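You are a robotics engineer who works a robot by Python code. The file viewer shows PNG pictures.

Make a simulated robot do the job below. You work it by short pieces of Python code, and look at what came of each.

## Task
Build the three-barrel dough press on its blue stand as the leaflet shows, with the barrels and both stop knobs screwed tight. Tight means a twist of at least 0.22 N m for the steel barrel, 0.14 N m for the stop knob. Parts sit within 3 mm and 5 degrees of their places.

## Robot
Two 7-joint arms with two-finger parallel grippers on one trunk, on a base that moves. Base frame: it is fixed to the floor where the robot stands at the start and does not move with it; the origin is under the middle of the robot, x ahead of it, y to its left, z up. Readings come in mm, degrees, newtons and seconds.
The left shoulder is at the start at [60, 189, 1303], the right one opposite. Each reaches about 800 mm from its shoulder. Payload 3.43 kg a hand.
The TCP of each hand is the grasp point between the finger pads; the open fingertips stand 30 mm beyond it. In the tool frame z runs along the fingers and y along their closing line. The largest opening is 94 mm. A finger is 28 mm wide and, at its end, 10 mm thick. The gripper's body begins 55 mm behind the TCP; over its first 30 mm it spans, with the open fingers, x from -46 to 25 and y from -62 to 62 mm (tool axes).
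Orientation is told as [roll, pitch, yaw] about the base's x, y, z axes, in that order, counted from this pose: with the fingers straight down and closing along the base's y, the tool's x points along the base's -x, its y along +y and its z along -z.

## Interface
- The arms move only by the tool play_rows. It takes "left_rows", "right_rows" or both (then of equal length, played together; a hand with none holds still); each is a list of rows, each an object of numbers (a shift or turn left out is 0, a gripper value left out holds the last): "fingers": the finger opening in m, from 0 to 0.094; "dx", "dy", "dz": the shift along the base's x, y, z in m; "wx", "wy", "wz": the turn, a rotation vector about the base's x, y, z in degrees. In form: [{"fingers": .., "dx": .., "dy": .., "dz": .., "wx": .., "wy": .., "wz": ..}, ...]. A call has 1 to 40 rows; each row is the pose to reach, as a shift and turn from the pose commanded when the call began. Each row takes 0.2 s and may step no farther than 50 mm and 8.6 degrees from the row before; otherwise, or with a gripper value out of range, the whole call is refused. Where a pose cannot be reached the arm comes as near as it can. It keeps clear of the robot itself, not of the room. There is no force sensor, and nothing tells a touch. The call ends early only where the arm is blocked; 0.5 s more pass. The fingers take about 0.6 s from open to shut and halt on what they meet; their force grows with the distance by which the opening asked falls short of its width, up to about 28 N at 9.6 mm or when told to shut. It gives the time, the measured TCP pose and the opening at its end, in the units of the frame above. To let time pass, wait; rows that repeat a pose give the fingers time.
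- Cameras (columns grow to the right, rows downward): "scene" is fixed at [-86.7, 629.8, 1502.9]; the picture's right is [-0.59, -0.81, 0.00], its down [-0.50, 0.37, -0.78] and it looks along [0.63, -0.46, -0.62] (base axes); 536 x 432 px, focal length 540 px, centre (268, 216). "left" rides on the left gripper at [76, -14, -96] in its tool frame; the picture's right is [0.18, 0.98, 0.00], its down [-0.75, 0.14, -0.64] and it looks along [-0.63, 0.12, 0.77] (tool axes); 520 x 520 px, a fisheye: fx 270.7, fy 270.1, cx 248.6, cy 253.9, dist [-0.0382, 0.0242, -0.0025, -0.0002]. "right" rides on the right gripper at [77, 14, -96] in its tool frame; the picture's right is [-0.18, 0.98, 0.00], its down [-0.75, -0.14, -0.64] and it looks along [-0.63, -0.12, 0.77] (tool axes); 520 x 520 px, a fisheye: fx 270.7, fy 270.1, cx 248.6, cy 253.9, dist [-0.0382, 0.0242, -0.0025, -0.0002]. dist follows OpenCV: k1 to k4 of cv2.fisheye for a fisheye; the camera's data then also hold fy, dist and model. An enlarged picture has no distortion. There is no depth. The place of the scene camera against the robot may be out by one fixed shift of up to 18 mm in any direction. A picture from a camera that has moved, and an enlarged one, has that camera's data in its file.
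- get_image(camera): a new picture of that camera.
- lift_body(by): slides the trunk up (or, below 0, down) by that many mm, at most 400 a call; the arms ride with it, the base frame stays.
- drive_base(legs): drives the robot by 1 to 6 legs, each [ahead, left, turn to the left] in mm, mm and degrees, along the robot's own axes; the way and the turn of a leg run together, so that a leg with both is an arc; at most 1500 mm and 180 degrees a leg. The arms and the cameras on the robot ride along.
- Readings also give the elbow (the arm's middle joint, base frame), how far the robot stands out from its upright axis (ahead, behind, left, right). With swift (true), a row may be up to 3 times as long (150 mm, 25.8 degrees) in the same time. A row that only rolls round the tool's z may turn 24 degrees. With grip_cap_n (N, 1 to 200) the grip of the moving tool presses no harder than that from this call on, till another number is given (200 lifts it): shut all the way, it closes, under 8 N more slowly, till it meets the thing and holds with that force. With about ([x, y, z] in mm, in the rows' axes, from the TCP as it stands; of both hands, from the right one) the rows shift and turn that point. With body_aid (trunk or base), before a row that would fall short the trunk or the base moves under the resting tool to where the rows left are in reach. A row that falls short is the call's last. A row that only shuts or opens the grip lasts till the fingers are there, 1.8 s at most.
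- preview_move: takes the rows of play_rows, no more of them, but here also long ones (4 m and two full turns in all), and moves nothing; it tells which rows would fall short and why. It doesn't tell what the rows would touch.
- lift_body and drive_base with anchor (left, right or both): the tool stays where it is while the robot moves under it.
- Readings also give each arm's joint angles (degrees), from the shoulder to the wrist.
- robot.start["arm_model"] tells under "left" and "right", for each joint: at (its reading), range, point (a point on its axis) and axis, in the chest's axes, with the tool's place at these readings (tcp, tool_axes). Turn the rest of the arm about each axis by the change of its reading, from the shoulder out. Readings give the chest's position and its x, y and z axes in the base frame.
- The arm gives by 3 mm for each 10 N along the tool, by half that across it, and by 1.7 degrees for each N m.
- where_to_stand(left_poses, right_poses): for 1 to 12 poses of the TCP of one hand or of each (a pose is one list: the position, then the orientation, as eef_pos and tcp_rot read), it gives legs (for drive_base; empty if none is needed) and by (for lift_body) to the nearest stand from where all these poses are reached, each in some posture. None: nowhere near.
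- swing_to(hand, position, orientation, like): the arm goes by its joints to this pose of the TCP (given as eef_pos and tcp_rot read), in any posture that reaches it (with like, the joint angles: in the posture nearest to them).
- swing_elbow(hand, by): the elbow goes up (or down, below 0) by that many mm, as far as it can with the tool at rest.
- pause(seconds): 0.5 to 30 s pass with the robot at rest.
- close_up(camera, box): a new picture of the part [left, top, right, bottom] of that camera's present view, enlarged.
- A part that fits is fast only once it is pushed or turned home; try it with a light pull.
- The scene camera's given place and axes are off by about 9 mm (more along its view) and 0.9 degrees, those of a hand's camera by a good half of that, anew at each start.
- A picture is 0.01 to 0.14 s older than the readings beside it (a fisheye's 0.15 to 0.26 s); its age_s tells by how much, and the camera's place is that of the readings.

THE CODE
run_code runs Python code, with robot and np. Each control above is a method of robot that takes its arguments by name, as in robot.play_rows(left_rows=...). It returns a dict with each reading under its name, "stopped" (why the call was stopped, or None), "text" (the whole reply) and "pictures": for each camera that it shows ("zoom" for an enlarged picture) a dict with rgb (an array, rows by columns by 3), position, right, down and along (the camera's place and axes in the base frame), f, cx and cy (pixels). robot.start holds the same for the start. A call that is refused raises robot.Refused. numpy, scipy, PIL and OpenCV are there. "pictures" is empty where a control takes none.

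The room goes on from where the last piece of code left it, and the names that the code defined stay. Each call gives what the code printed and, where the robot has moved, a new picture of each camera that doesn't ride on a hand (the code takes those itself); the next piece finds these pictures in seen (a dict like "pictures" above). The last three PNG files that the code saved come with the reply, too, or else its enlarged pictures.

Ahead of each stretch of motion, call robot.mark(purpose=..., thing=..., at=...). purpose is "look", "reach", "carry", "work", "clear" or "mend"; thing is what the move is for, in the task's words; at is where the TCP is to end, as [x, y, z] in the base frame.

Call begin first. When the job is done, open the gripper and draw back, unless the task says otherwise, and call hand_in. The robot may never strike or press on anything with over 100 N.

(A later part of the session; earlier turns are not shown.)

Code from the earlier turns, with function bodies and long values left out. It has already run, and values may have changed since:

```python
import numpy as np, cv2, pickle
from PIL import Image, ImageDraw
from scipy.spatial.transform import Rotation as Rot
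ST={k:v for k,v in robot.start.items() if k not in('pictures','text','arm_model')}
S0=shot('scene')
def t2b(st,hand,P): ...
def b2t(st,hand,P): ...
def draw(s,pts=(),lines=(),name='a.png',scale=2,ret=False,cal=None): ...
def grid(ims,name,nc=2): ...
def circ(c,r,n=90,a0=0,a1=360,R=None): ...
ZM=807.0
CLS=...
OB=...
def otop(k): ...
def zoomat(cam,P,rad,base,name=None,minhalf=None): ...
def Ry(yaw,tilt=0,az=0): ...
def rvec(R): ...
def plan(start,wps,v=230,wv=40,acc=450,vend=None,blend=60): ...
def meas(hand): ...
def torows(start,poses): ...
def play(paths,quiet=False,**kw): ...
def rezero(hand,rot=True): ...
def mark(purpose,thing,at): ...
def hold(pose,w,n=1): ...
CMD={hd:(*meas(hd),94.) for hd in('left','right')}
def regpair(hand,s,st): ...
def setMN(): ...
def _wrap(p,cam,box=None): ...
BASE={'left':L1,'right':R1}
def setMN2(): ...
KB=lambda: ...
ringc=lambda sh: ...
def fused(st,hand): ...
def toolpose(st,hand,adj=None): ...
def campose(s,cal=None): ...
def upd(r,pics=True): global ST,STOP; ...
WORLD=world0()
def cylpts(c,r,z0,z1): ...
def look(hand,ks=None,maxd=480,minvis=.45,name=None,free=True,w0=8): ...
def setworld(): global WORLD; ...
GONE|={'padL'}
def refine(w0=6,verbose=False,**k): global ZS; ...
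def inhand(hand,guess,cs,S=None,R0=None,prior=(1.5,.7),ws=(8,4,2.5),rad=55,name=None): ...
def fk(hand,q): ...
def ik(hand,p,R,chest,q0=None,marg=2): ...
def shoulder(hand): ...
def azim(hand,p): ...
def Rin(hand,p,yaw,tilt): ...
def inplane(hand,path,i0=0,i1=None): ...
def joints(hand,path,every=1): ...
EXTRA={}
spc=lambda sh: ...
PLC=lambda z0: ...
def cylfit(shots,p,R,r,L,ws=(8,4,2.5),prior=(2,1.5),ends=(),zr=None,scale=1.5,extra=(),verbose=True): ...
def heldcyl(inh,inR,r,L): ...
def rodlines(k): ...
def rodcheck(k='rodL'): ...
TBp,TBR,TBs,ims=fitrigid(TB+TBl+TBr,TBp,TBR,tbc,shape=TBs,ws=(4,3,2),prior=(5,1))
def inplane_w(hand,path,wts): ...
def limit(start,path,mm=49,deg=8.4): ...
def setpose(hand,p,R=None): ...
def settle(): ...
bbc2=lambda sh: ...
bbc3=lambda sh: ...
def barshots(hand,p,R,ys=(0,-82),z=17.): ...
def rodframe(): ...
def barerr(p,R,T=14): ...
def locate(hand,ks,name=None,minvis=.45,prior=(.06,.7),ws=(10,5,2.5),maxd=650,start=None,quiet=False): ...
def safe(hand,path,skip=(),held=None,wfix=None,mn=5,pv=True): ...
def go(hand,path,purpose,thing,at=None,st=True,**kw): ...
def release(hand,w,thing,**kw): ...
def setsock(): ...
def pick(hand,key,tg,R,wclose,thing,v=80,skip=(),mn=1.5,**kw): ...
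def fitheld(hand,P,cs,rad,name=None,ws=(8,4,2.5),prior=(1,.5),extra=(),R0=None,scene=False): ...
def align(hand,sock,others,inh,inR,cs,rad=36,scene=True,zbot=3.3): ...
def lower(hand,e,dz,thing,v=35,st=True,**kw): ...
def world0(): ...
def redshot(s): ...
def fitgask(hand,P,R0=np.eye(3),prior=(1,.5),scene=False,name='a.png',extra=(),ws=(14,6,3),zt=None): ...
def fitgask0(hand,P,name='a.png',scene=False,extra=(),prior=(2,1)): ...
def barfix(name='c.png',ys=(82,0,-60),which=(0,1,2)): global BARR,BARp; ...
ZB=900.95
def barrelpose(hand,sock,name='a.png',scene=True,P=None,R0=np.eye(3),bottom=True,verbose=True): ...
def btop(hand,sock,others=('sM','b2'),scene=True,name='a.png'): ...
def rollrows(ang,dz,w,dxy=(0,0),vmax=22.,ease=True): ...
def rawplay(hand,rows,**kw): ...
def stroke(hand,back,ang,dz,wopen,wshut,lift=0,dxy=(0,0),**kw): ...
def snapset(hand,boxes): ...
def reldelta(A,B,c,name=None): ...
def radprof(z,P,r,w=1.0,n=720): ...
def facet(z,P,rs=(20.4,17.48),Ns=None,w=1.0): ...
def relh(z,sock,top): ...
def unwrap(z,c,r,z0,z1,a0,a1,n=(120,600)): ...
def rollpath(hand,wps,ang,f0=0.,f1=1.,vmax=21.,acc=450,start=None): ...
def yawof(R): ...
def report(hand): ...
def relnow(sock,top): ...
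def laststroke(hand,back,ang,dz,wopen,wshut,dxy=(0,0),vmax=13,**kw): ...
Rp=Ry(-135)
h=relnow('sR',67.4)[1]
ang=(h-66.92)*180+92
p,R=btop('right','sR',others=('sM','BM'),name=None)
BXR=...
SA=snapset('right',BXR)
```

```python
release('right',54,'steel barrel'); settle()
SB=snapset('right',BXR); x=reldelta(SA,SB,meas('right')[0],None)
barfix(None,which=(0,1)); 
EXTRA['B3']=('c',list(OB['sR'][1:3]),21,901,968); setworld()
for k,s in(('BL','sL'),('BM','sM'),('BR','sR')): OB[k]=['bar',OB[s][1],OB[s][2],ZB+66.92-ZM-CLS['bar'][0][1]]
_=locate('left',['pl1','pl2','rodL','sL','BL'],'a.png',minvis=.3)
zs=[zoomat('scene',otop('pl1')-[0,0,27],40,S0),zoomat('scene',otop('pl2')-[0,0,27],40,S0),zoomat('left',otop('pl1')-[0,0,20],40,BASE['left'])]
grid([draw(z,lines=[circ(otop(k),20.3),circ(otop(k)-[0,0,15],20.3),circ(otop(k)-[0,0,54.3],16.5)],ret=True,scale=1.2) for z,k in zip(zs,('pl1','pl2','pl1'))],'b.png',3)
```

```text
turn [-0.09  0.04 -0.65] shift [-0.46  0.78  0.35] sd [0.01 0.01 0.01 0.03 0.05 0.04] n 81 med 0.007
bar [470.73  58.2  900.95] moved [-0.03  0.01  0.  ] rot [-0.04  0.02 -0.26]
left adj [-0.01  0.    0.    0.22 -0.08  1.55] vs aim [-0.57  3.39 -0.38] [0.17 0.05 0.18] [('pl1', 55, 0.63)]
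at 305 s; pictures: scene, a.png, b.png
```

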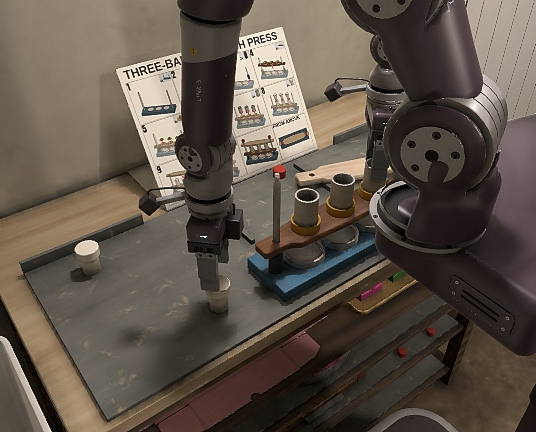

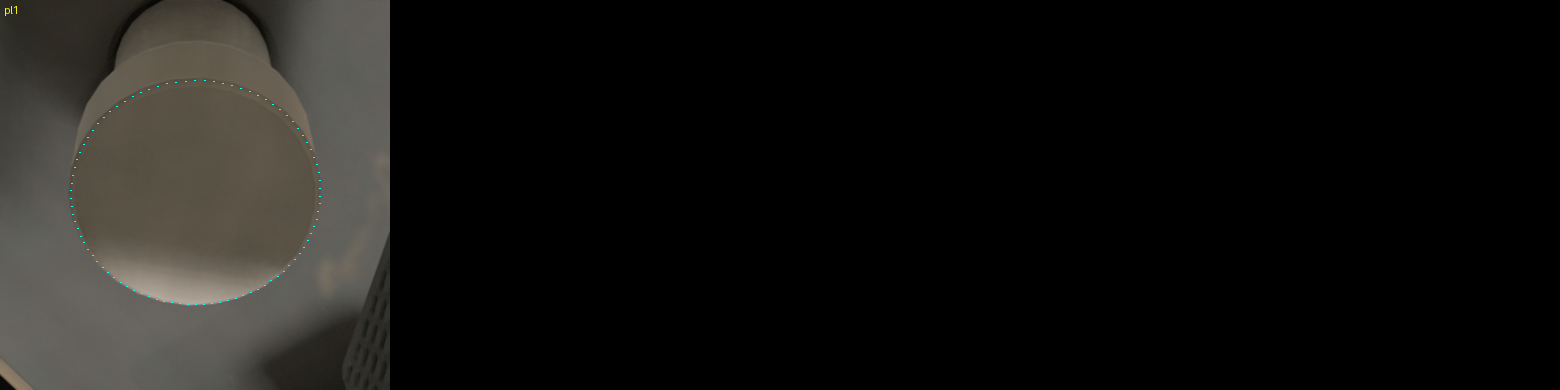

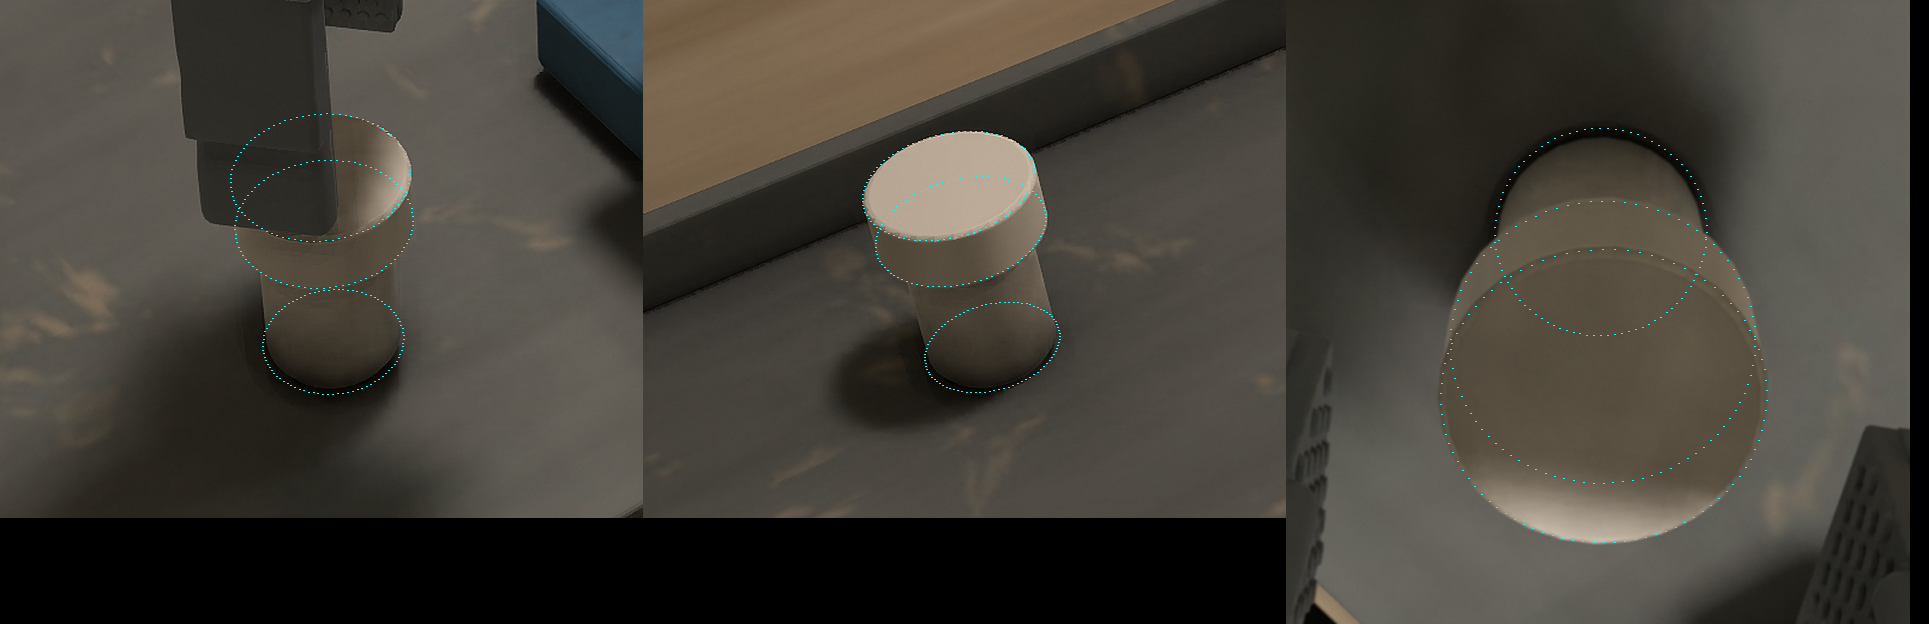

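```python
HPc=54.34; inp=np.array([0,0,18.5]); PLC=[([0,0,0],20.3,1)]
tgp1=np.array([*OB['pl1'][1:3],ZM+HPc+18.5]); tgp2=np.array([*OB['pl2'][1:3],ZM+HPc+18.5]); tgp3=np.array([*OB['pl3'][1:3],ZM+HPc+18.5])
def pickpath(hand,tg,R,wclose,skip,v=70,n=4):
    rezero(hand,rot=True); c=CMD[hand][0]
    P=plan(CMD[hand],[dict(p=tg+[0,0,(c[2]-tg[2])*.55],R=R,b=8,v=v),dict(p=tg,v=v)],acc=250); safe(hand,P,skip=skip,mn=1.5,pv=False)
    return P+hold(P[-1],wclose,n)
def both(PL,PR,late=()):
    P={'left':limit(CMD['left'],PL),'right':limit(CMD['right'],PR)}; n=max(len(P['left']),len(P['right']))
    for h in P:
        k=n-len(P[h]); P[h]=[CMD[h]]*k+P[h] if h in late else P[h]+[P[h][-1]]*k
    d=min(np.linalg.norm((a[0]-b[0])[:2]) for a,b in zip(P['left'],P['right'])); print(n,'rows, hands apart',round(d)); assert d>215
    play(P,quiet=True); settle(); report('left'); report('right')
Rp3=Ry(-127); c=CMD['right'][0]; print(yawof(CMD['right'][1]))
PR=plan(CMD['right'],[dict(p=np.r_[c[:2],1022],b=14,w=54),dict(p=[548,-50,1028],R=Rp3,b=50),dict(p=[548,-280,1000],b=70),dict(p=tgp3+[0,0,66],b=25),dict(p=tgp3+[0,0,36])])
safe('right',PR,mn=2); joints('right',PR+[(tgp3,Rp3,54)],3)
PL=pickpath('left',tgp1,Rp,28,('pl1',))
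mark('reach','white plunger',tgp1); both(PL,PR)
setpose('left',tgp1); GONE.add('pl1'); setworld()
p,R,_=fitheld('left',t2b(ST,'left',inp),PLC,30,'a.png',prior=(1,.3)); print('in hand',b2t(ST,'left',p),p-otop('pl1'))
_=locate('right',['pl3','k2'],'b.png',minvis=.3)
```

```text
-127.99999999999997
14 rows [(5.5, ('B3', 'fing'), 1), (13.6, ('rodR', 'body'), 0), (24.6, ('pl3', 'fing'), 14), (25.0, ('rodR', 'fing'), 5)]
(0, [-31, 15, 39, 106, 0, 20, 159], 0.0)
(3, [-21, 18, 33, 99, 0, 30, 148], 0.0)
(6, [0, 18, 35, 102, 0, 26, 127], 0.0)
(9, [21, 23, 35, 98, 0, 23, 106], 0.0)
(12, [35, 33, 37, 92, 0, 18, 92], 0.0)
(14, [35, 40, 39, 87, 0, 14, 92], 0.0)
4 rows [(40.2, ('bar', 'fing'), 4), (42.8, ('mat', 'fing'), 4), (46.3, ('bar', 'body'), 4), (57.0, ('rodL', 'body'), 3)]
14 rows, hands apart 344
left t 309.2 w 39.6 err [-0.73 -2.26 -0.75] [ 0.5   0.04 -0.36] j [25.2, 31.2, 48.1, 97.0, -5.1, 3.4, -155.6]
right t 309.2 w 54.1 err [ 2.25 -1.1   1.54] [ 0.16 -0.29 -0.11] j [35.0, 33.5, 38.1, 90.8, 0.9, 17.3, 91.3]
p [472.44 319.19 863.25] eul [ 0.03 -0.01 -0.  ] shape [] sd [0.15 0.21 0.39 0.28 0.28 0.3 ]
[('l', 0, 35, 0.62)]
in hand [-0.73  0.02 18.99] [-0.52 -0.36 -0.49]
right adj [ 0.01 -0.    0.04 -0.37 -1.17 -1.14] vs aim [ 1.88 -2.28  0.4 ] [ 0.17 -0.29 -0.07] [('pl3', 72, 0.42), ('k2', 45, 2.47)]
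at 309 s; pictures: scene, a.png, b.png
```

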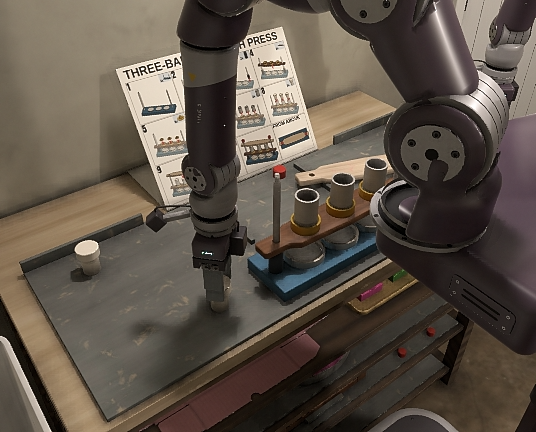

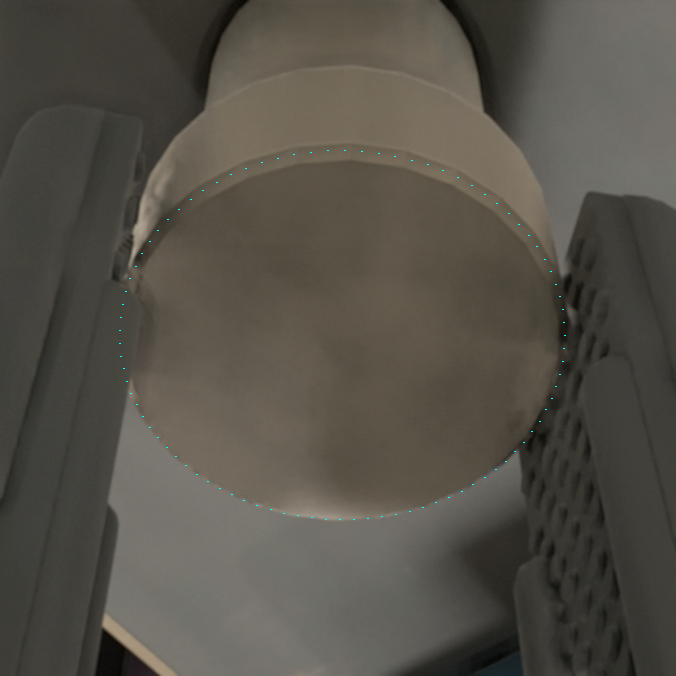

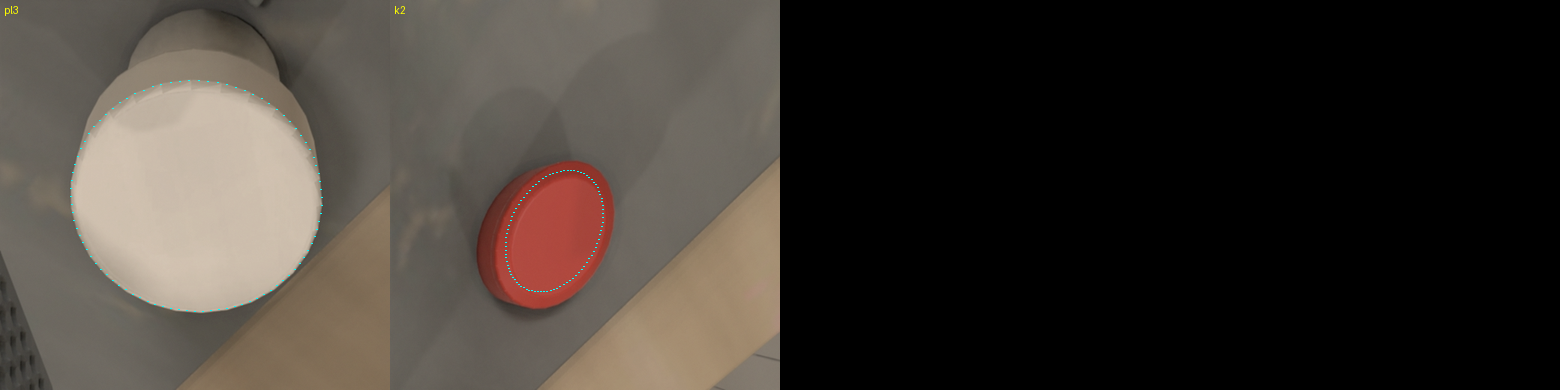

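```python
_=locate('right',['pl3'],None,minvis=.3)
ZT=ZB+66.92; c=CMD['left'][0]; hM=np.array([*OB['sM'][1:3],ZT+7+HPc+18.8]); hp=heldcyl(inp,np.diag([1,-1,-1.]),20.5,HPc)
PL=plan(CMD['left'],[dict(p=np.r_[c[:2],935],R=Rp,b=35),dict(p=[548,255,1020],b=50),dict(p=[548,110,1072],b=50),dict(p=hM+[0,0,20],b=16),dict(p=hM+[-.5,.5,0],v=80)])
safe('left',PL,skip=('mat',),held=hp,mn=4); joints('left',PL,4)
PR=pickpath('right',tgp3,Rp3,28,('pl3',))
mark('carry','white plunger',hM-[0,0,46]); both(PL,PR,late=('right',))
setpose('right',tgp3); GONE.add('pl3'); setworld()
p3,R,_=fitheld('right',t2b(ST,'right',inp),PLC,30,'b.png',prior=(1,.3)); print('in hand',b2t(ST,'right',p3),p3-otop('pl3'))
_=locate('left',['BM','BL','BR','sM','sR','sL'],'c.png',minvis=.25)
P=t2b(ST,'left',inp); zs=[zoomat('left',P-[0,0,35],45,BASE['left']),zoomat('scene',P-[0,0,45],45,S0)]
grid([draw(z,lines=[circ(P,20.3),circ(P-[0,0,15],20.3),circ(P-[0,0,52.5],16.3),circ(otop('BM'),17.5)],ret=True,scale=1.5) for z in zs],'a.png',2); print(P-otop('BM'))
```

```text
right adj [ 0.   -0.01  0.   -0.32 -1.18 -0.95] vs aim [ 1.93 -2.28  0.59] [ 0.16 -0.3  -0.11] [('pl3', 72, 0.43)]
13 rows [(6.8, ('BM', 'held'), 13), (7.2, ('B2', 'held'), 13), (29.2, ('bar', 'held'), 4), (37.0, ('rodL', 'body'), 3)]
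(0, [26, 30, 48, 98, 0, 5, -161], 0.0)
(4, [12, 17, 37, 102, 0, 25, -147], 0.0)
(8, [-14, 10, 32, 105, 0, 34, -121], 0.0)
(12, [-26, 5, 35, 113, 0, 26, -109], 0.0)
4 rows [(39.0, ('rs2', 'fing'), 4), (42.8, ('mat', 'fing'), 4), (57.6, ('k2', 'fing'), 4), (65.7, ('tbar', 'fing'), 4)]
13 rows, hands apart 456
left t 312.8 w 39.6 err [ 1.21 -2.9   0.22] [ 0.25 -0.21 -0.28] j [-26.7, 5.3, 35.3, 112.6, -0.6, 26.6, -108.2]
right t 312.8 w 39.4 err [0.06 1.58 0.1 ] [-0.11  0.38  0.36] j [34.5, 39.6, 39.5, 87.1, -1.4, 14.0, 93.6]
p [ 502.89 -396.16  864.99] eul [-0.17  0.19 -0.  ] shape [] sd [0.15 0.11 0.28 0.25 0.24 0.3 ]
[('r', 0, 51, 0.25)]
in hand [ 0.34  0.11 17.24] [0.18 0.17 1.25]
left adj [-0.01  0.01 -0.   -0.7  -0.6   0.33] vs aim [ 0.52 -3.5   0.55] [ 0.24 -0.2  -0.28] [('BM', 49, 0.33), ('BM', 49, 0.49), ('BL', 72, 0.25), ('BL', 72, 0.43), ('sM', 48, 0.23), ('sR', 28, 0.2), ('sL', 43, 0.33)]
[ 0.08 -2.92 62.19]
at 313 s; pictures: scene, b.png, c.png, a.png
```

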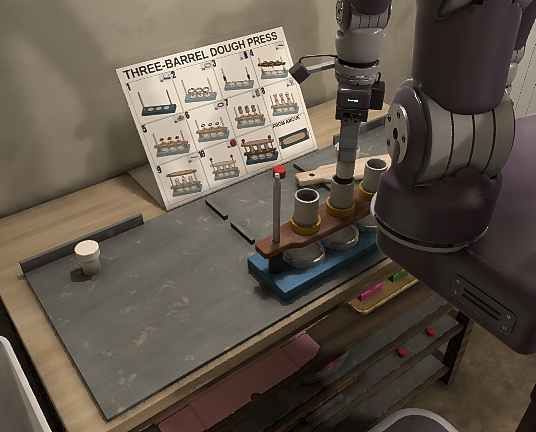

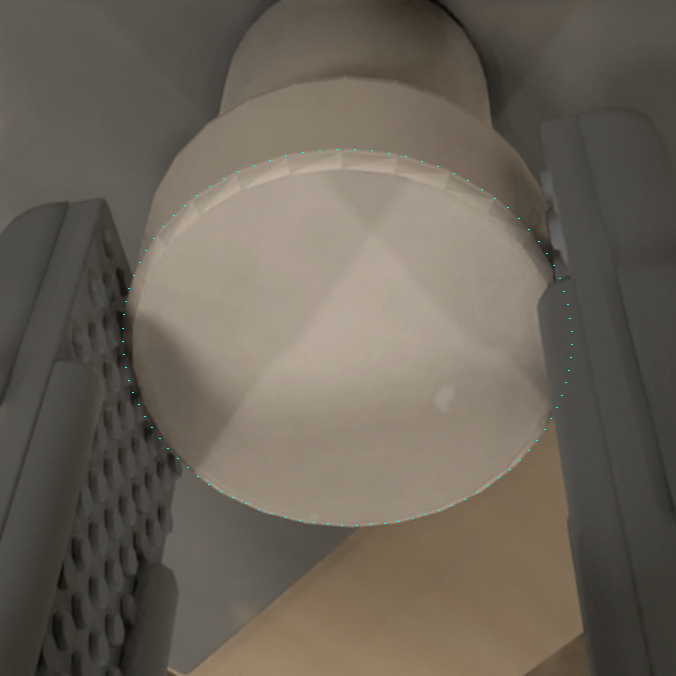

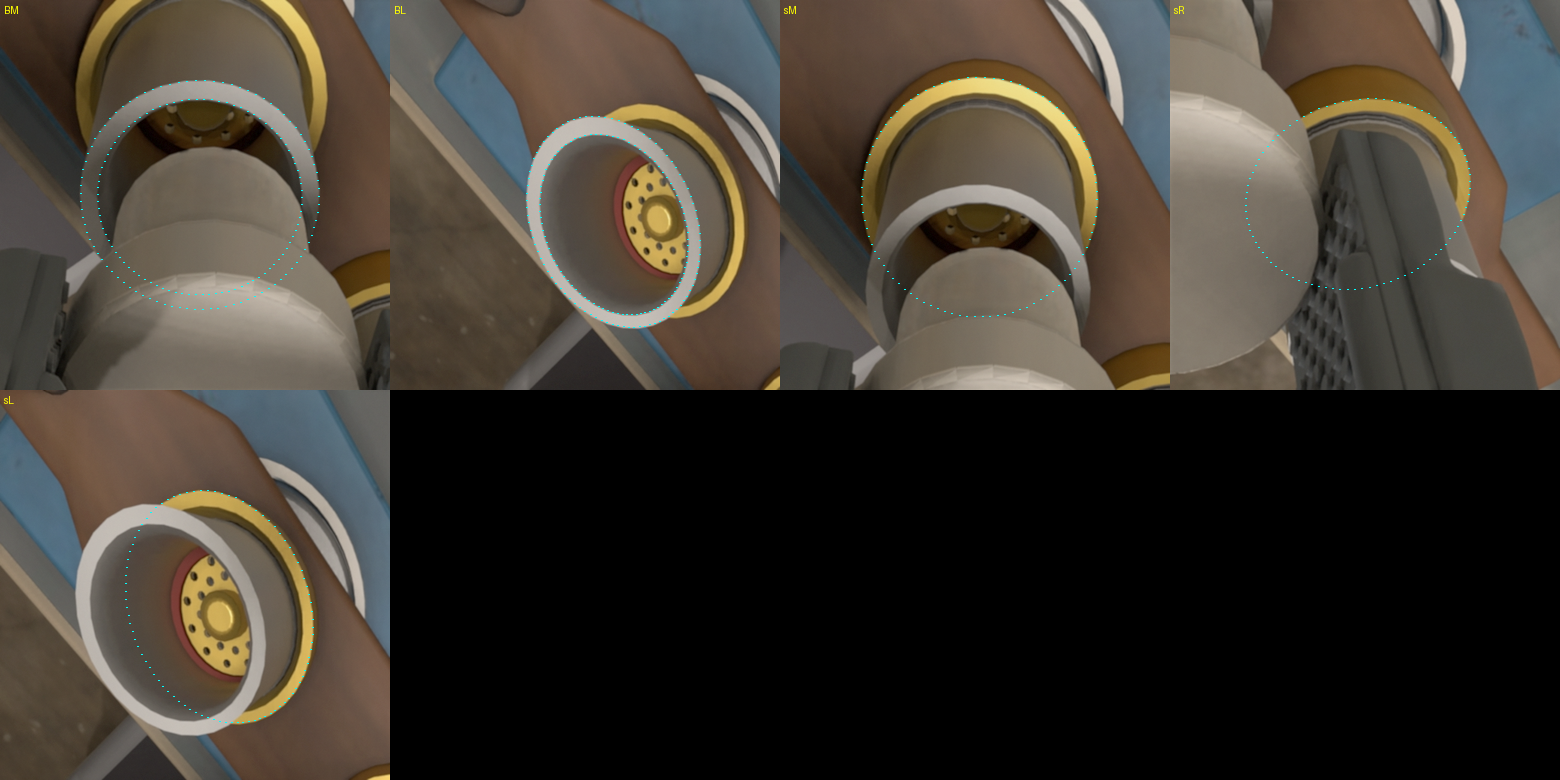

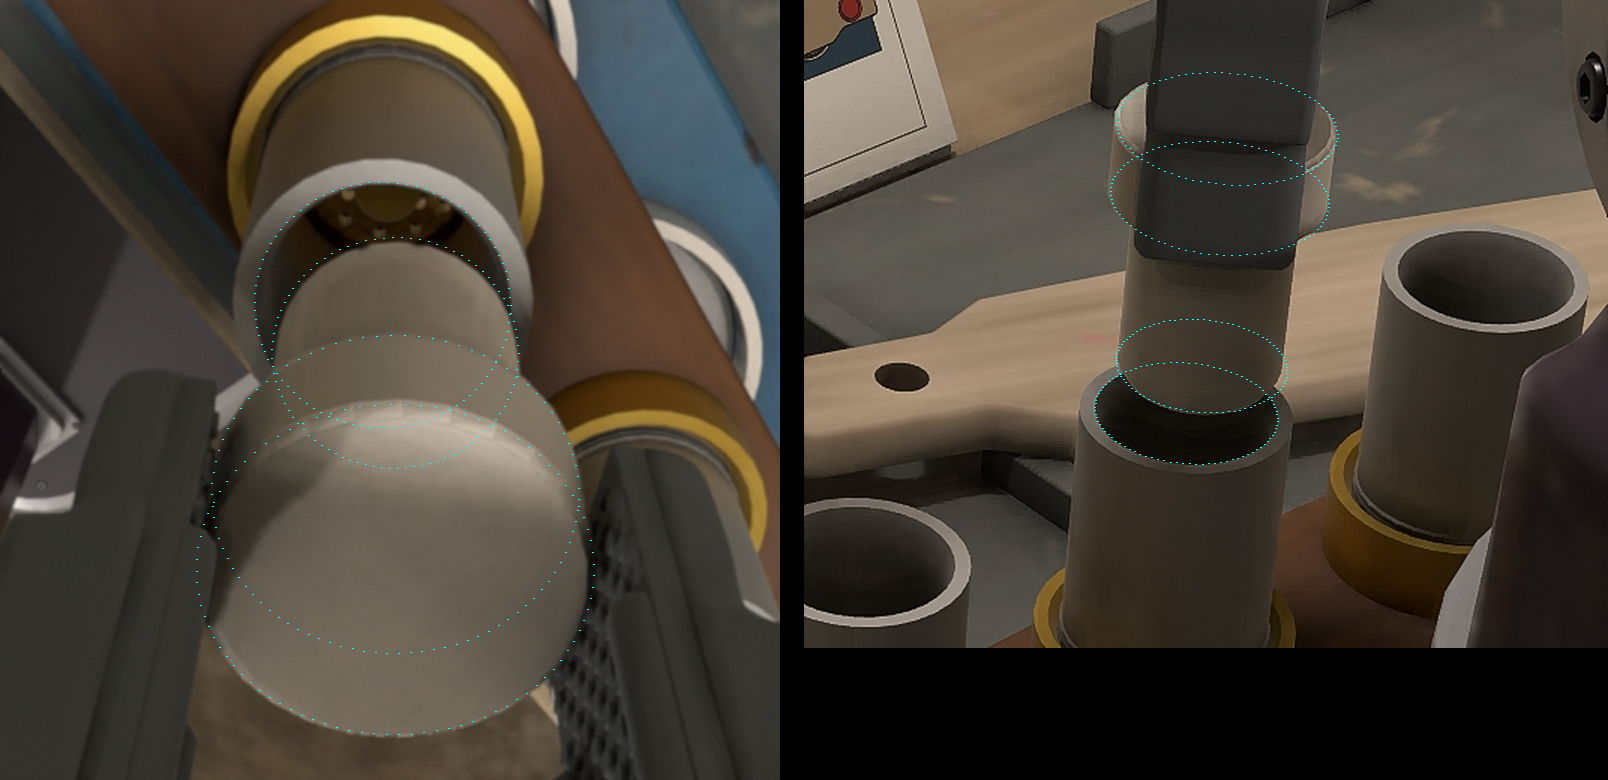

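```python
def insert(hand,e,dz,thing,v=60):
    c=CMD[hand][0]; d=np.array([-e[0],-e[1],0])
    return plan(CMD[hand],[dict(p=c+d+[0,0,-3],b=1.5,v=20),dict(p=c+d+[0,0,-12],b=1,v=28),dict(p=c+d+[0,0,-dz],v=v)],acc=170)
def plview(hand,key,name='a.png',inp=inp,scene=True):
    locate(hand,['BM','BL','BR','sM','sR','sL'] if key is None else key,None,minvis=.25)
    P=t2b(ST,hand,inp); zs=[zoomat(hand,P-[0,0,30],45,BASE[hand])]+([zoomat('scene',P-[0,0,35],45,S0)] if scene else [])
    k=min(('BL','BM','BR'),key=lambda k:np.linalg.norm(otop(k)-P))
    grid([draw(z,lines=[circ(P,20.3),circ(P-[0,0,15],20.3),circ(P-[0,0,52.5],16.3),circ(otop(k),17.5)],ret=True,scale=1.5) for z in zs],name,2); print(k,P-otop(k)); return P-otop(k)
go('left',insert('left',[0.08,-2.8],46.6,'white plunger'),'carry','white plunger')
e=plview('left',['BL','sL','sM','sR'])
```

```text
left t 315.3 w 39.6 err [-0.3  -3.17 -0.47] [ 0.23 -0.22 -0.28] j [-26.3, 11.3, 39.8, 110.3, -0.8, 18.4, -108.3]
left adj [-0.03 -0.02  0.01  0.24 -0.59  0.87] vs aim [-0.06 -3.75  0.39] [ 0.2  -0.24 -0.27] [('BL', 72, 0.17), ('BL', 72, 0.14), ('sL', 42, 0.27), ('sM', 61, 0.41)]
BM [-0.56 -0.39 15.43]
at 315 s; pictures: scene, a.png
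```

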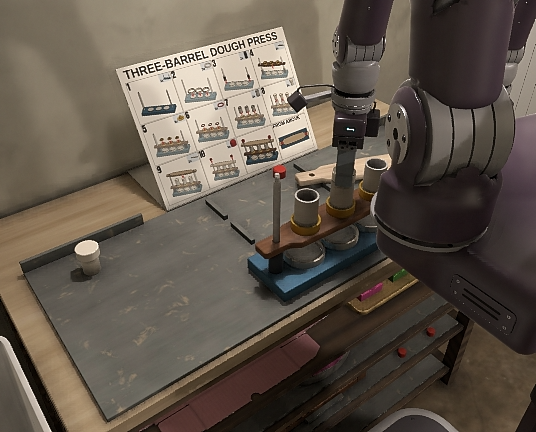

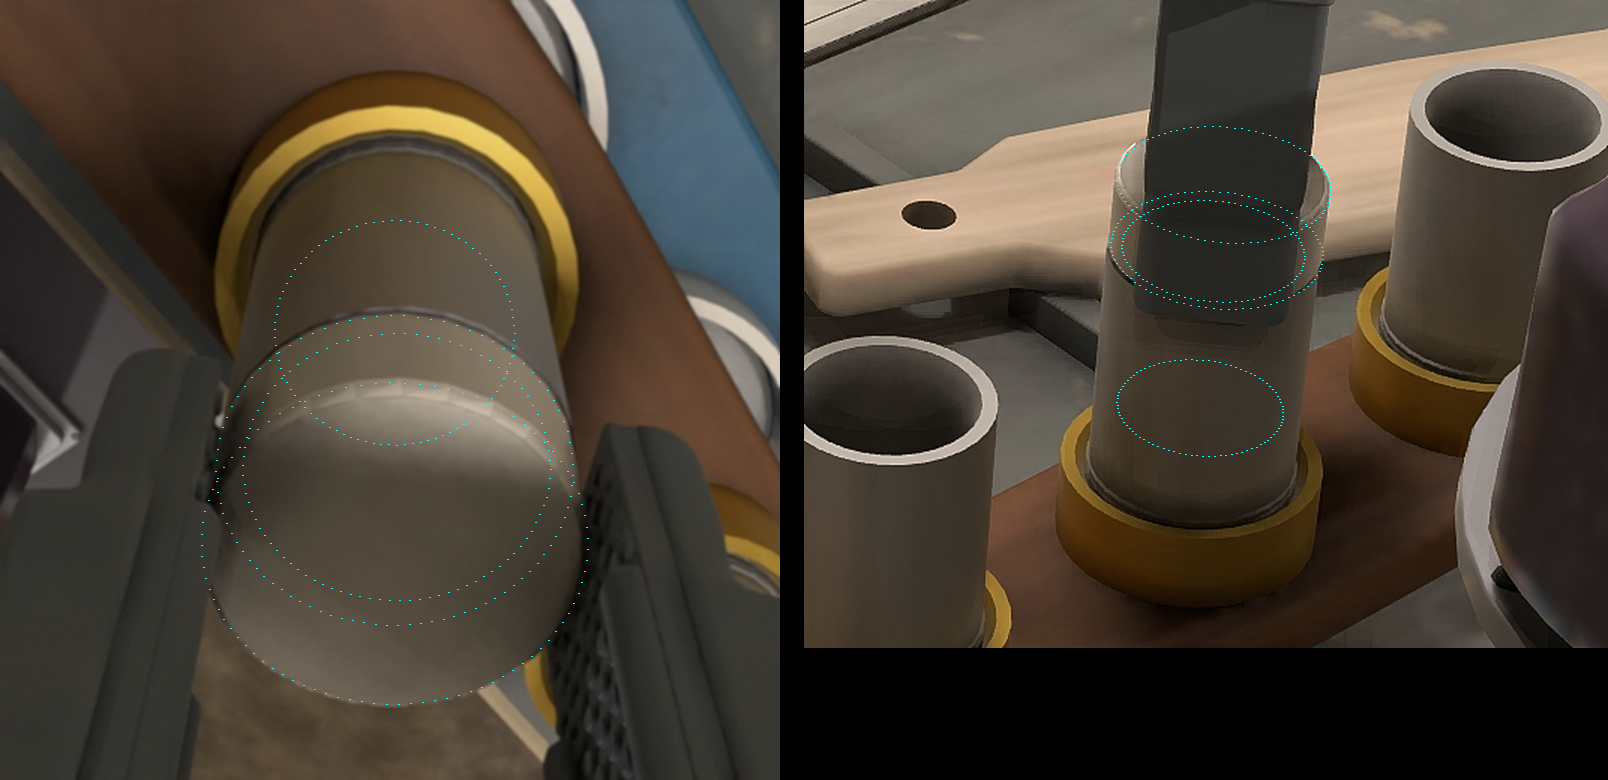

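```python
rezero('left',rot=True); Rp2=Ry(-127)
EXTRA['B2']=('c',list(OB['sM'][1:3]),21,901,984.5); setworld()
c=CMD['left'][0]; o=(c,CMD['left'][1],54.)
PL=plan(o,[dict(p=np.r_[c[:2],1038],b=14,w=54),dict(p=[570,130,1036],R=Ry(-131),b=60),dict(p=tgp2+[-10,-25,80],R=Rp2,b=35),dict(p=tgp2+[0,0,36])])
safe('left',[o]+PL,mn=-3,wfix=54); joints('left',PL+[(tgp2,Rp2,54)],3)
print(robot.preview_move(left_rows=torows(CMD['left'],limit(CMD['left'],PL+[(tgp2,Rp2,54)])))['text'])
inp3=np.array([.3,.1,17.4]); c=CMD['right'][0]; hR=np.array([*OB['sR'][1:3],ZT+7+HPc+17.4])
PR=plan(CMD['right'],[dict(p=np.r_[c[:2],935],R=Rp3,b=35),dict(p=[552,-240,1030],b=50),dict(p=[552,-55,1070],b=45),dict(p=hR+[0,0,20],b=16),dict(p=hR+[-1,-1.5,0],v=80)])
safe('right',PR,skip=('mat',),held=hp,mn=4); joints('right',PR,4)
```

```text
16 rows [(5.9, ('B2', 'fing'), 0), (7.3, ('BM', 'fing'), 0), (24.6, ('pl2', 'fing'), 16), (26.9, ('B3', 'fing'), 0)]
(0, [-26, 10, 39, 111, -1, 20, -109], 0.0)
(3, [-14, 14, 33, 103, 0, 29, -119], 0.0)
(6, [4, 25, 30, 91, 0, 33, -134], 0.0)
(9, [19, 41, 25, 75, 0, 39, -147], 0.0)
(12, [29, 65, 13, 51, 0, 52, -156], 0.0)
(15, [30, 80, 8, 39, 0, 53, -157], 0.0)
every row is in reach
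15 rows [(-0.5, ('rs2', 'held'), 0), (0.1, ('other', 'body'), 13), (0.7, ('other', 'fing'), 14), (5.4, ('BR', 'held'), 15)]
Traceback (most recent call last):
  File "code135", line 9, in <module>
    safe('right',PR,skip=('mat',),held=hp,mn=4); joints('right',PR,4)
    ~~~~^^^^^^^^^^^^^^^^^^^^^^^^^^^^^^^^^^^^^^^
  File "code68", line 34, in safe
    c=clear(hand,D,skip,held,4); print(len(path),'rows',[(d,k,round(i/3)) for d,k,i in c]); assert c[0][0]>=mn,'too close'
                                                                                                   ^^^^^^^^^^^
AssertionError: too close
at 315 s; pictures: scene
```

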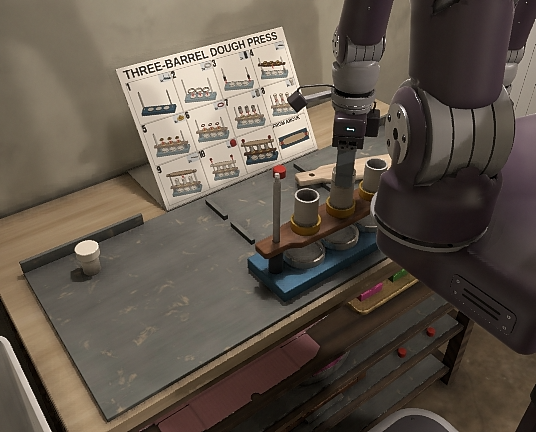

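```python
safe('right',PR,skip=('mat','other','rs2'),held=hp,mn=4); joints('right',PR,4)
release('left',54,'white plunger')
mark('carry','white plunger',hR-[0,0,46]); both(PL,PR,late=('right',))
barfix(None,which=(0,1))
for k,s in(('BL','sL'),('BM','sM'),('BR','sR')): OB[k]=['bar',OB[s][1],OB[s][2],ZB+66.92-ZM-CLS['bar'][0][1]]
e=plview('right',['BL','BR','sL','sM','sR'],inp=inp3)
_=locate('left',['pl2'],'b.png',minvis=.3)
```

```text
15 rows [(0.1, ('other', 'body'), 13), (0.7, ('other', 'fing'), 14), (5.4, ('BR', 'held'), 15), (5.8, ('B3', 'held'), 15)]
Traceback (most recent call last):
  File "code136", line 1, in <module>
    safe('right',PR,skip=('mat','other','rs2'),held=hp,mn=4); joints('right',PR,4)
    ~~~~^^^^^^^^^^^^^^^^^^^^^^^^^^^^^^^^^^^^^^^^^^^^^^^^^^^^
  File "code68", line 34, in safe
    c=clear(hand,D,skip,held,4); print(len(path),'rows',[(d,k,round(i/3)) for d,k,i in c]); assert c[0][0]>=mn,'too close'
                                                                                                   ^^^^^^^^^^^
AssertionError: too close
at 315 s; pictures: none, as the robot has not moved
```

```python
joints('right',PR,4)
_L=limit(CMD['left'],PL); _R=limit(CMD['right'],PR); _R=[CMD['right']]*(len(_L)-len(_R))+_R; print([round(np.linalg.norm((a[0]-b[0])[:2])) for a,b in zip(_L,_R)])
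release('left',54,'white plunger')
mark('carry','white plunger',hR-[0,0,46]); both(PL,PR,late=('right',))
barfix(None,which=(0,1))
for k,s in(('BL','sL'),('BM','sM'),('BR','sR')): OB[k]=['bar',OB[s][1],OB[s][2],ZB+66.92-ZM-CLS['bar'][0][1]]
e=plview('right',['BL','BR','sL','sM','sR'],inp=inp3)
_=locate('left',['pl2'],'b.png',minvis=.3)
```

```text
(0, [34, 38, 39, 88, 0, 15, 93], 0.0)
(4, [18, 20, 37, 99, 0, 24, 109], 0.0)
(8, [-9, 14, 32, 101, 0, 34, 136], 0.0)
(12, [-31, 7, 33, 108, 0, 32, 158], 0.0)
(14, [-32, 9, 34, 109, 0, 28, 159], 0.0)
[455, 456, 456, 445, 439, 438, 439, 437, 436, 435, 446, 480, 511, 525, 530]
15 rows, hands apart 435
left t 320.6 w 53.6 err [ 1.02  2.75 -0.91] [-0.09  0.25  0.23] j [29.5, 72.5, 10.7, 43.0, 0.0, 53.9, -156.4]
right t 320.6 w 39.4 err [-0.05  2.87 -0.02] [-0.21  0.38  0.32] j [-31.7, 8.1, 34.5, 109.3, 0.1, 28.5, 158.3]
bar [470.74  58.2  900.95] moved [ 0.01 -0.    0.  ] rot [-0.04  0.01 -0.26]
right adj [ 0.02  0.02  0.03 -0.67 -0.68 -0.  ] vs aim [-0.72  2.19 -0.03] [-0.19  0.4   0.35] [('BR', 51, 0.28), ('BR', 45, 0.35), ('sL', 47, 0.19), ('sM', 47, 0.2), ('sR', 48, 0.22)]
BR [-1.6   0.82 61.31]
left adj [ 0.    0.   -0.    0.1   1.32  1.2 ] vs aim [1.13 4.07 0.29] [-0.09  0.25  0.23] [('pl2', 72, 1.43)]
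at 321 s; pictures: scene, a.png, b.png
```

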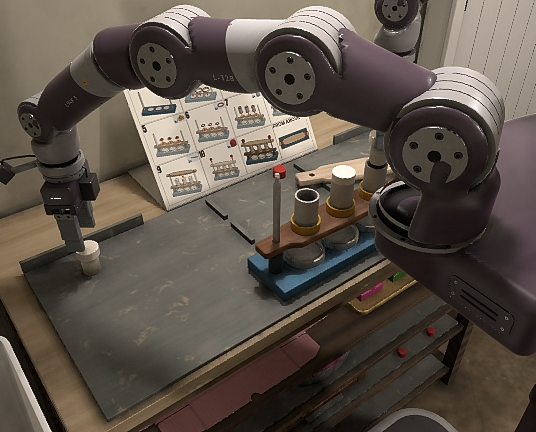

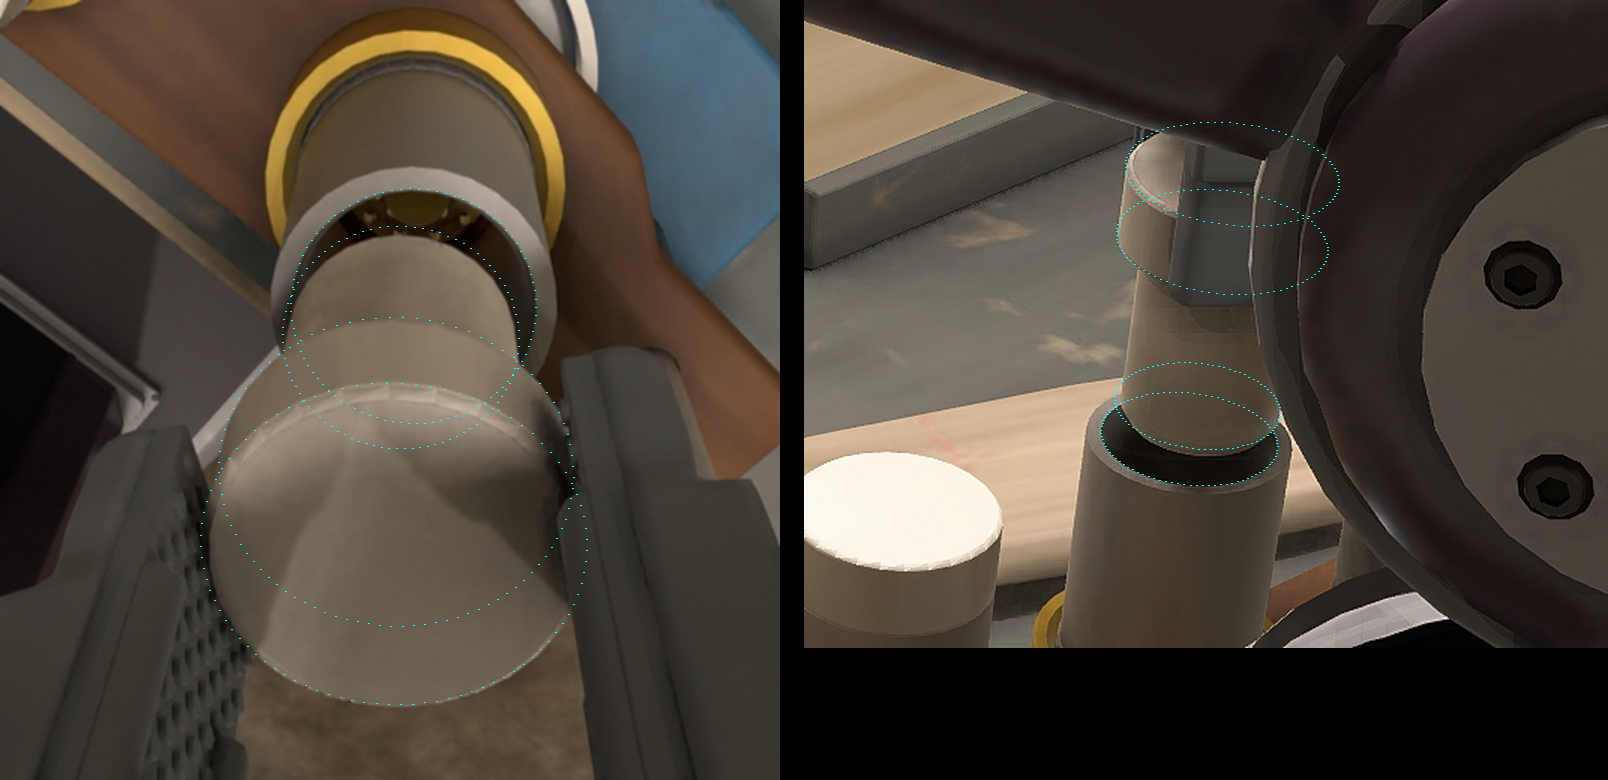

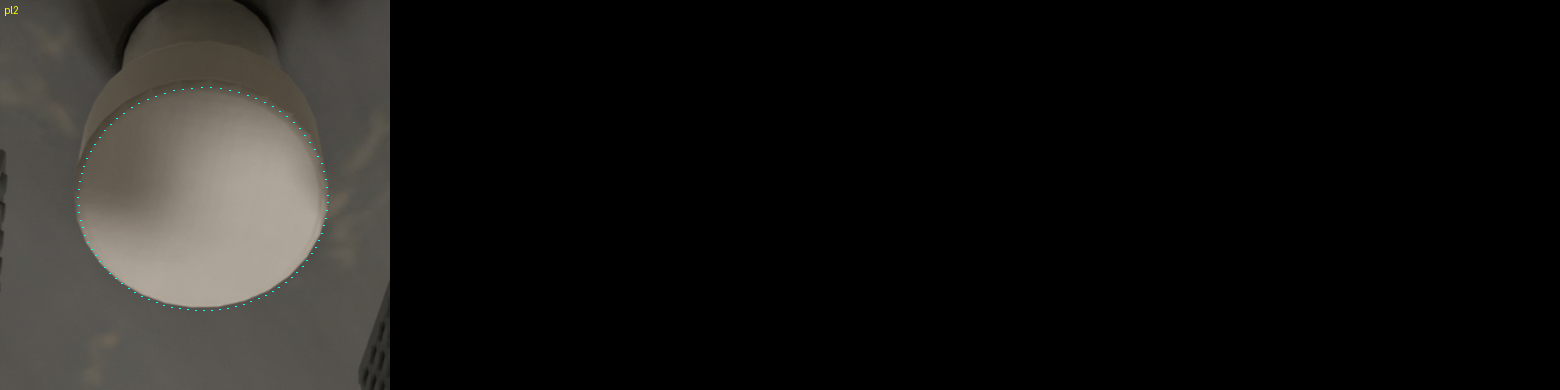

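```python
PR=insert('right',[-1.8,.5],46.0,'white plunger')
PL=pickpath('left',tgp2+[.6,1.4,0],Rp2,28,('pl2',))
mark('carry','white plunger',PR[-1][0]); both(PL,PR)
setpose('left',tgp2); GONE.add('pl2'); setworld()
p,R,_=fitheld('left',t2b(ST,'left',inp),PLC,30,'b.png',prior=(1,.3)); print('in hand',b2t(ST,'left',p),p-otop('pl2'))
e=plview('right',['BL','sL','sM','sR'],inp=inp3)
```

```text
4 rows [(32.7, ('fenceL', 'fing'), 4), (42.8, ('mat', 'fing'), 4), (102.5, ('fenceL', 'body'), 4), (374.4, ('other', 'body'), 2)]
8 rows, hands apart 531
left t 323.1 w 39.7 err [-1.11 -2.89 -0.52] [ 0.09  0.07 -0.31] j [29.2, 77.6, 10.5, 40.1, -0.1, 51.8, -156.5]
right t 323.1 w 39.4 err [0.15 1.55 0.86] [-0.17  0.38  0.32] j [-31.4, 14.2, 38.2, 106.7, 0.1, 21.2, 158.0]
p [683.2  460.34 862.99] eul [ 0.02 -0.07 -0.  ] shape [] sd [0.11 0.18 0.3  0.25 0.25 0.3 ]
[('l', 0, 48, 0.34)]
in hand [ 0.   -0.11 19.25] [-0.11  0.1  -0.75]
right adj [ 0.    0.01  0.03 -0.87  0.17 -0.56] vs aim [-0.72  1.72  0.3 ] [-0.17  0.39  0.35] [('sM', 47, 0.14), ('sR', 56, 0.31)]
BR [ 0.21 -0.15 15.64]
at 323 s; pictures: scene, b.png, a.png
```

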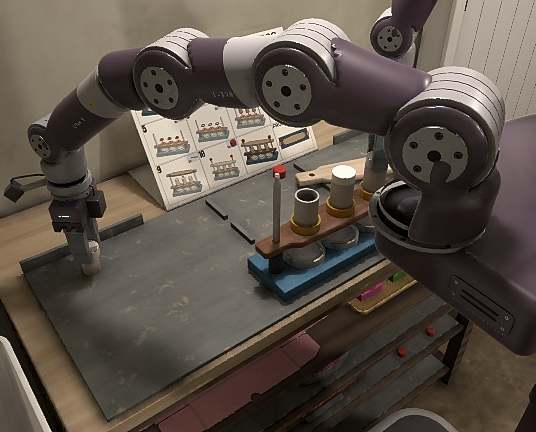

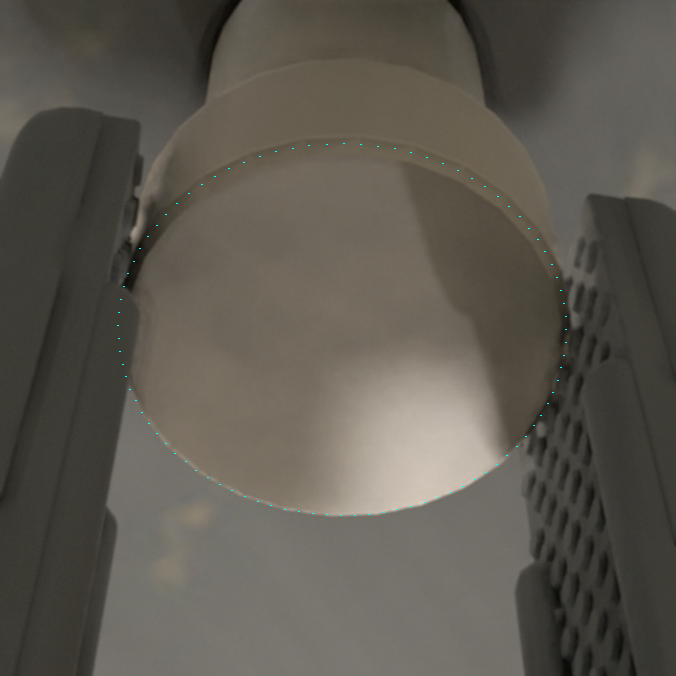

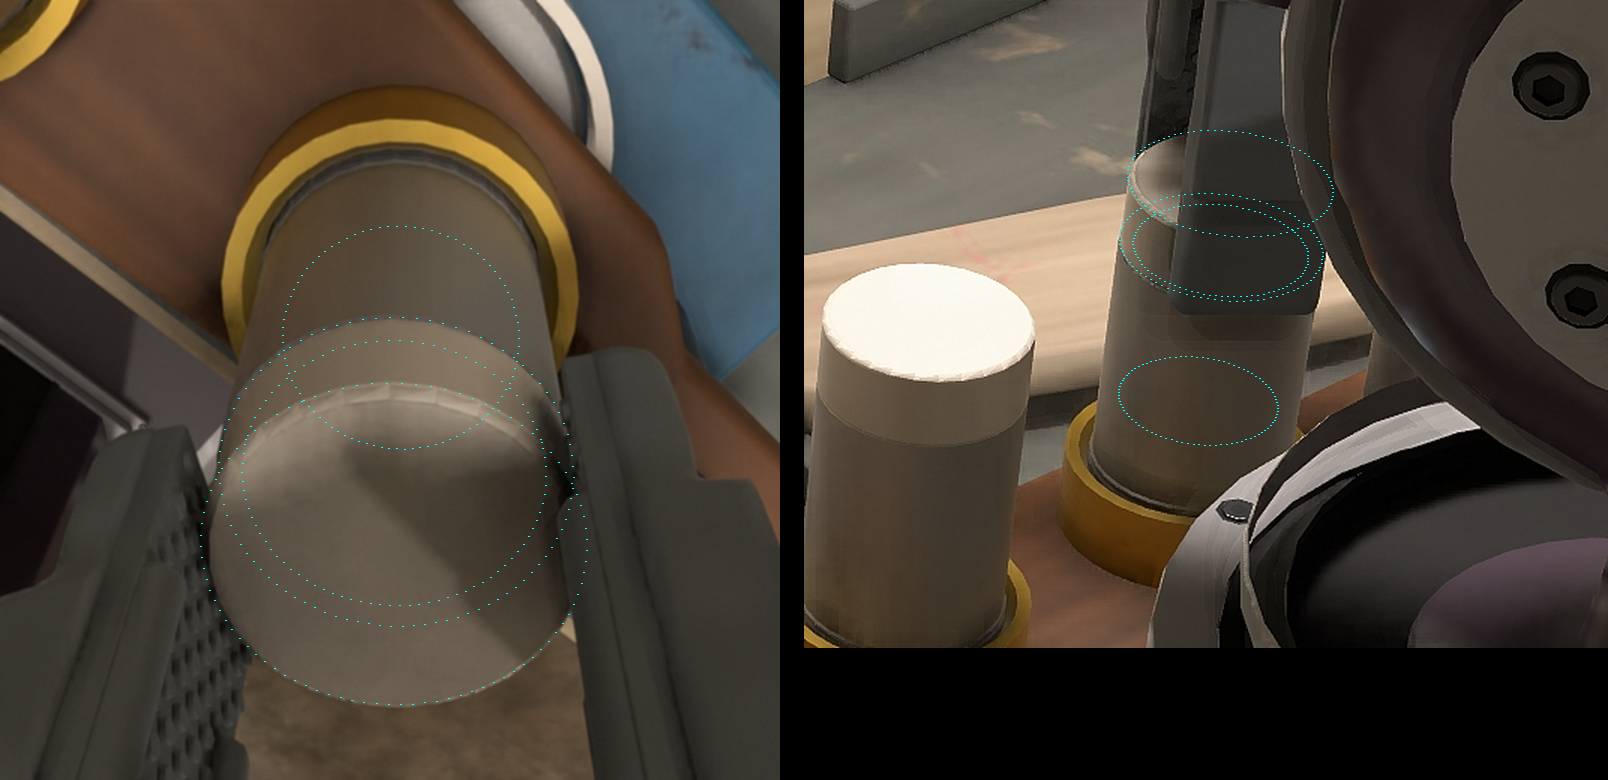

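```python
print(TBp,Rot.from_matrix(TBR).as_euler('xyz',degrees=True) if 'Rot' in globals() else rvec(TBR)); print(TBs)
print({k:(v[0],np.round(v[1],1),*[np.round(x,2) for x in v[2:]]) for k,v in WORLD.items() if k in('leaflet','tbar','k1','k2','fenceR')}, list(WORLD))
ch=np.array(ST['chest position']); print(ch)
for dzc in (0,-60):
  for tilt in (0,1,2,3,4,5,6):
    for sg in (1,):
        R=Ry(-20,tilt,-19.8); 
        q,e=ik('left',np.array([733.75,-2.2,847.]),R,ch+[0,0,dzc],[-20,70,10,40,0,55,0],marg=0); print(dzc,tilt,R[:,2].round(3),q.round(0),e)
```

```text
[ 625.03 -178.8   830.19] [  2.29   0.65 -14.97]
[  6.64 146.14]
{'leaflet': ('b', array([846.,  80., 940.]), array([[ 0.86, -0.02,  0.5 ],
       [ 0.02,  1.  ,  0.01],
       [-0.5 ,  0.  ,  0.86]]), array([  2, 190, 155])), 'fenceR': ('b', array([ 770. , -315. ,  822.4]), array([[ 1.  , -0.02,  0.  ],
       [ 0.02,  1.  ,  0.  ],
       [ 0.  ,  0.  ,  1.  ]]), array([  4, 120,  13])), 'tbar': ('b', array([ 625. , -178.5,  823.2]), array([[ 0.97,  0.26,  0.  ],
       [-0.26,  0.97, -0.04],
       [-0.01,  0.04,  1.  ]]), array([ 31, 180,   7])), 'k1': ('c', array([733.7,  -2.2]), np.int64(15), np.float64(809.4), np.float64(830.4)), 'k2': ('c', array([ 608.8, -402. ]), np.int64(15), np.float64(809.4), np.float64(830.4))} ['mat', 'stand', 'leaflet', 'fenceL', 'fenceR', 'tbar', 'rib1', 'rib2', 'rib3', 'rs0', 'rs1', 'rs2', 'k1', 'k2', 'rodL', 'rodR', 'ringL', 'ringR', 'ringM', 'BL', 'BM', 'BR', 'spL', 'spR', 'bar', 'sL', 'sM', 'sR', 'B1', 'B2', 'B3']
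[ 145.1    0.2 1223.7]
0 0 [ 0.  0. -1.] [-20.  99. -12.  38.   0.  55.  -0.] 2.6
0 1 [ 0.02 -0.01 -1.  ] [-20.  95.  -4.  33.   0.  55.  -0.] 0.0
0 2 [ 0.03 -0.01 -1.  ] [-20.  90.   5.  29.   0.  54.  -0.] 0.0
0 3 [ 0.05 -0.02 -1.  ] [-20.  88.   7.  31.   0.  51.  -0.] 0.0
0 4 [ 0.07 -0.02 -1.  ] [-20.  86.   9.  33.   0.  49.  -0.] 0.0
0 5 [ 0.08 -0.03 -1.  ] [-20.  84.  11.  34.   0.  46.  -0.] 0.0
0 6 [ 0.1  -0.04 -0.99] [-20.  82.  12.  35.   0.  44.  -0.] 0.0
-60 0 [ 0.  0. -1.] [-20.  88. -12.  50.   0.  55.  -0.] 0.7
-60 1 [ 0.02 -0.01 -1.  ] [-20.  78.   7.  39.   0.  55.  -0.] 0.0
-60 2 [ 0.03 -0.01 -1.  ] [-20.  76.  11.  38.   0.  53.  -0.] 0.0
-60 3 [ 0.05 -0.02 -1.  ] [-20.  74.  12.  40.   0.  51.  -0.] 0.0
-60 4 [ 0.07 -0.02 -1.  ] [-20.  73.  13.  41.   0.  49.  -0.] 0.0
-60 5 [ 0.08 -0.03 -1.  ] [-20.  72.  14.  42.   0.  47.  -0.] 0.0
-60 6 [ 0.1  -0.04 -0.99] [-20.  70.  15.  43.   0.  45.  -0.] 0.0
at 323 s; pictures: none, as the robot has not moved
```

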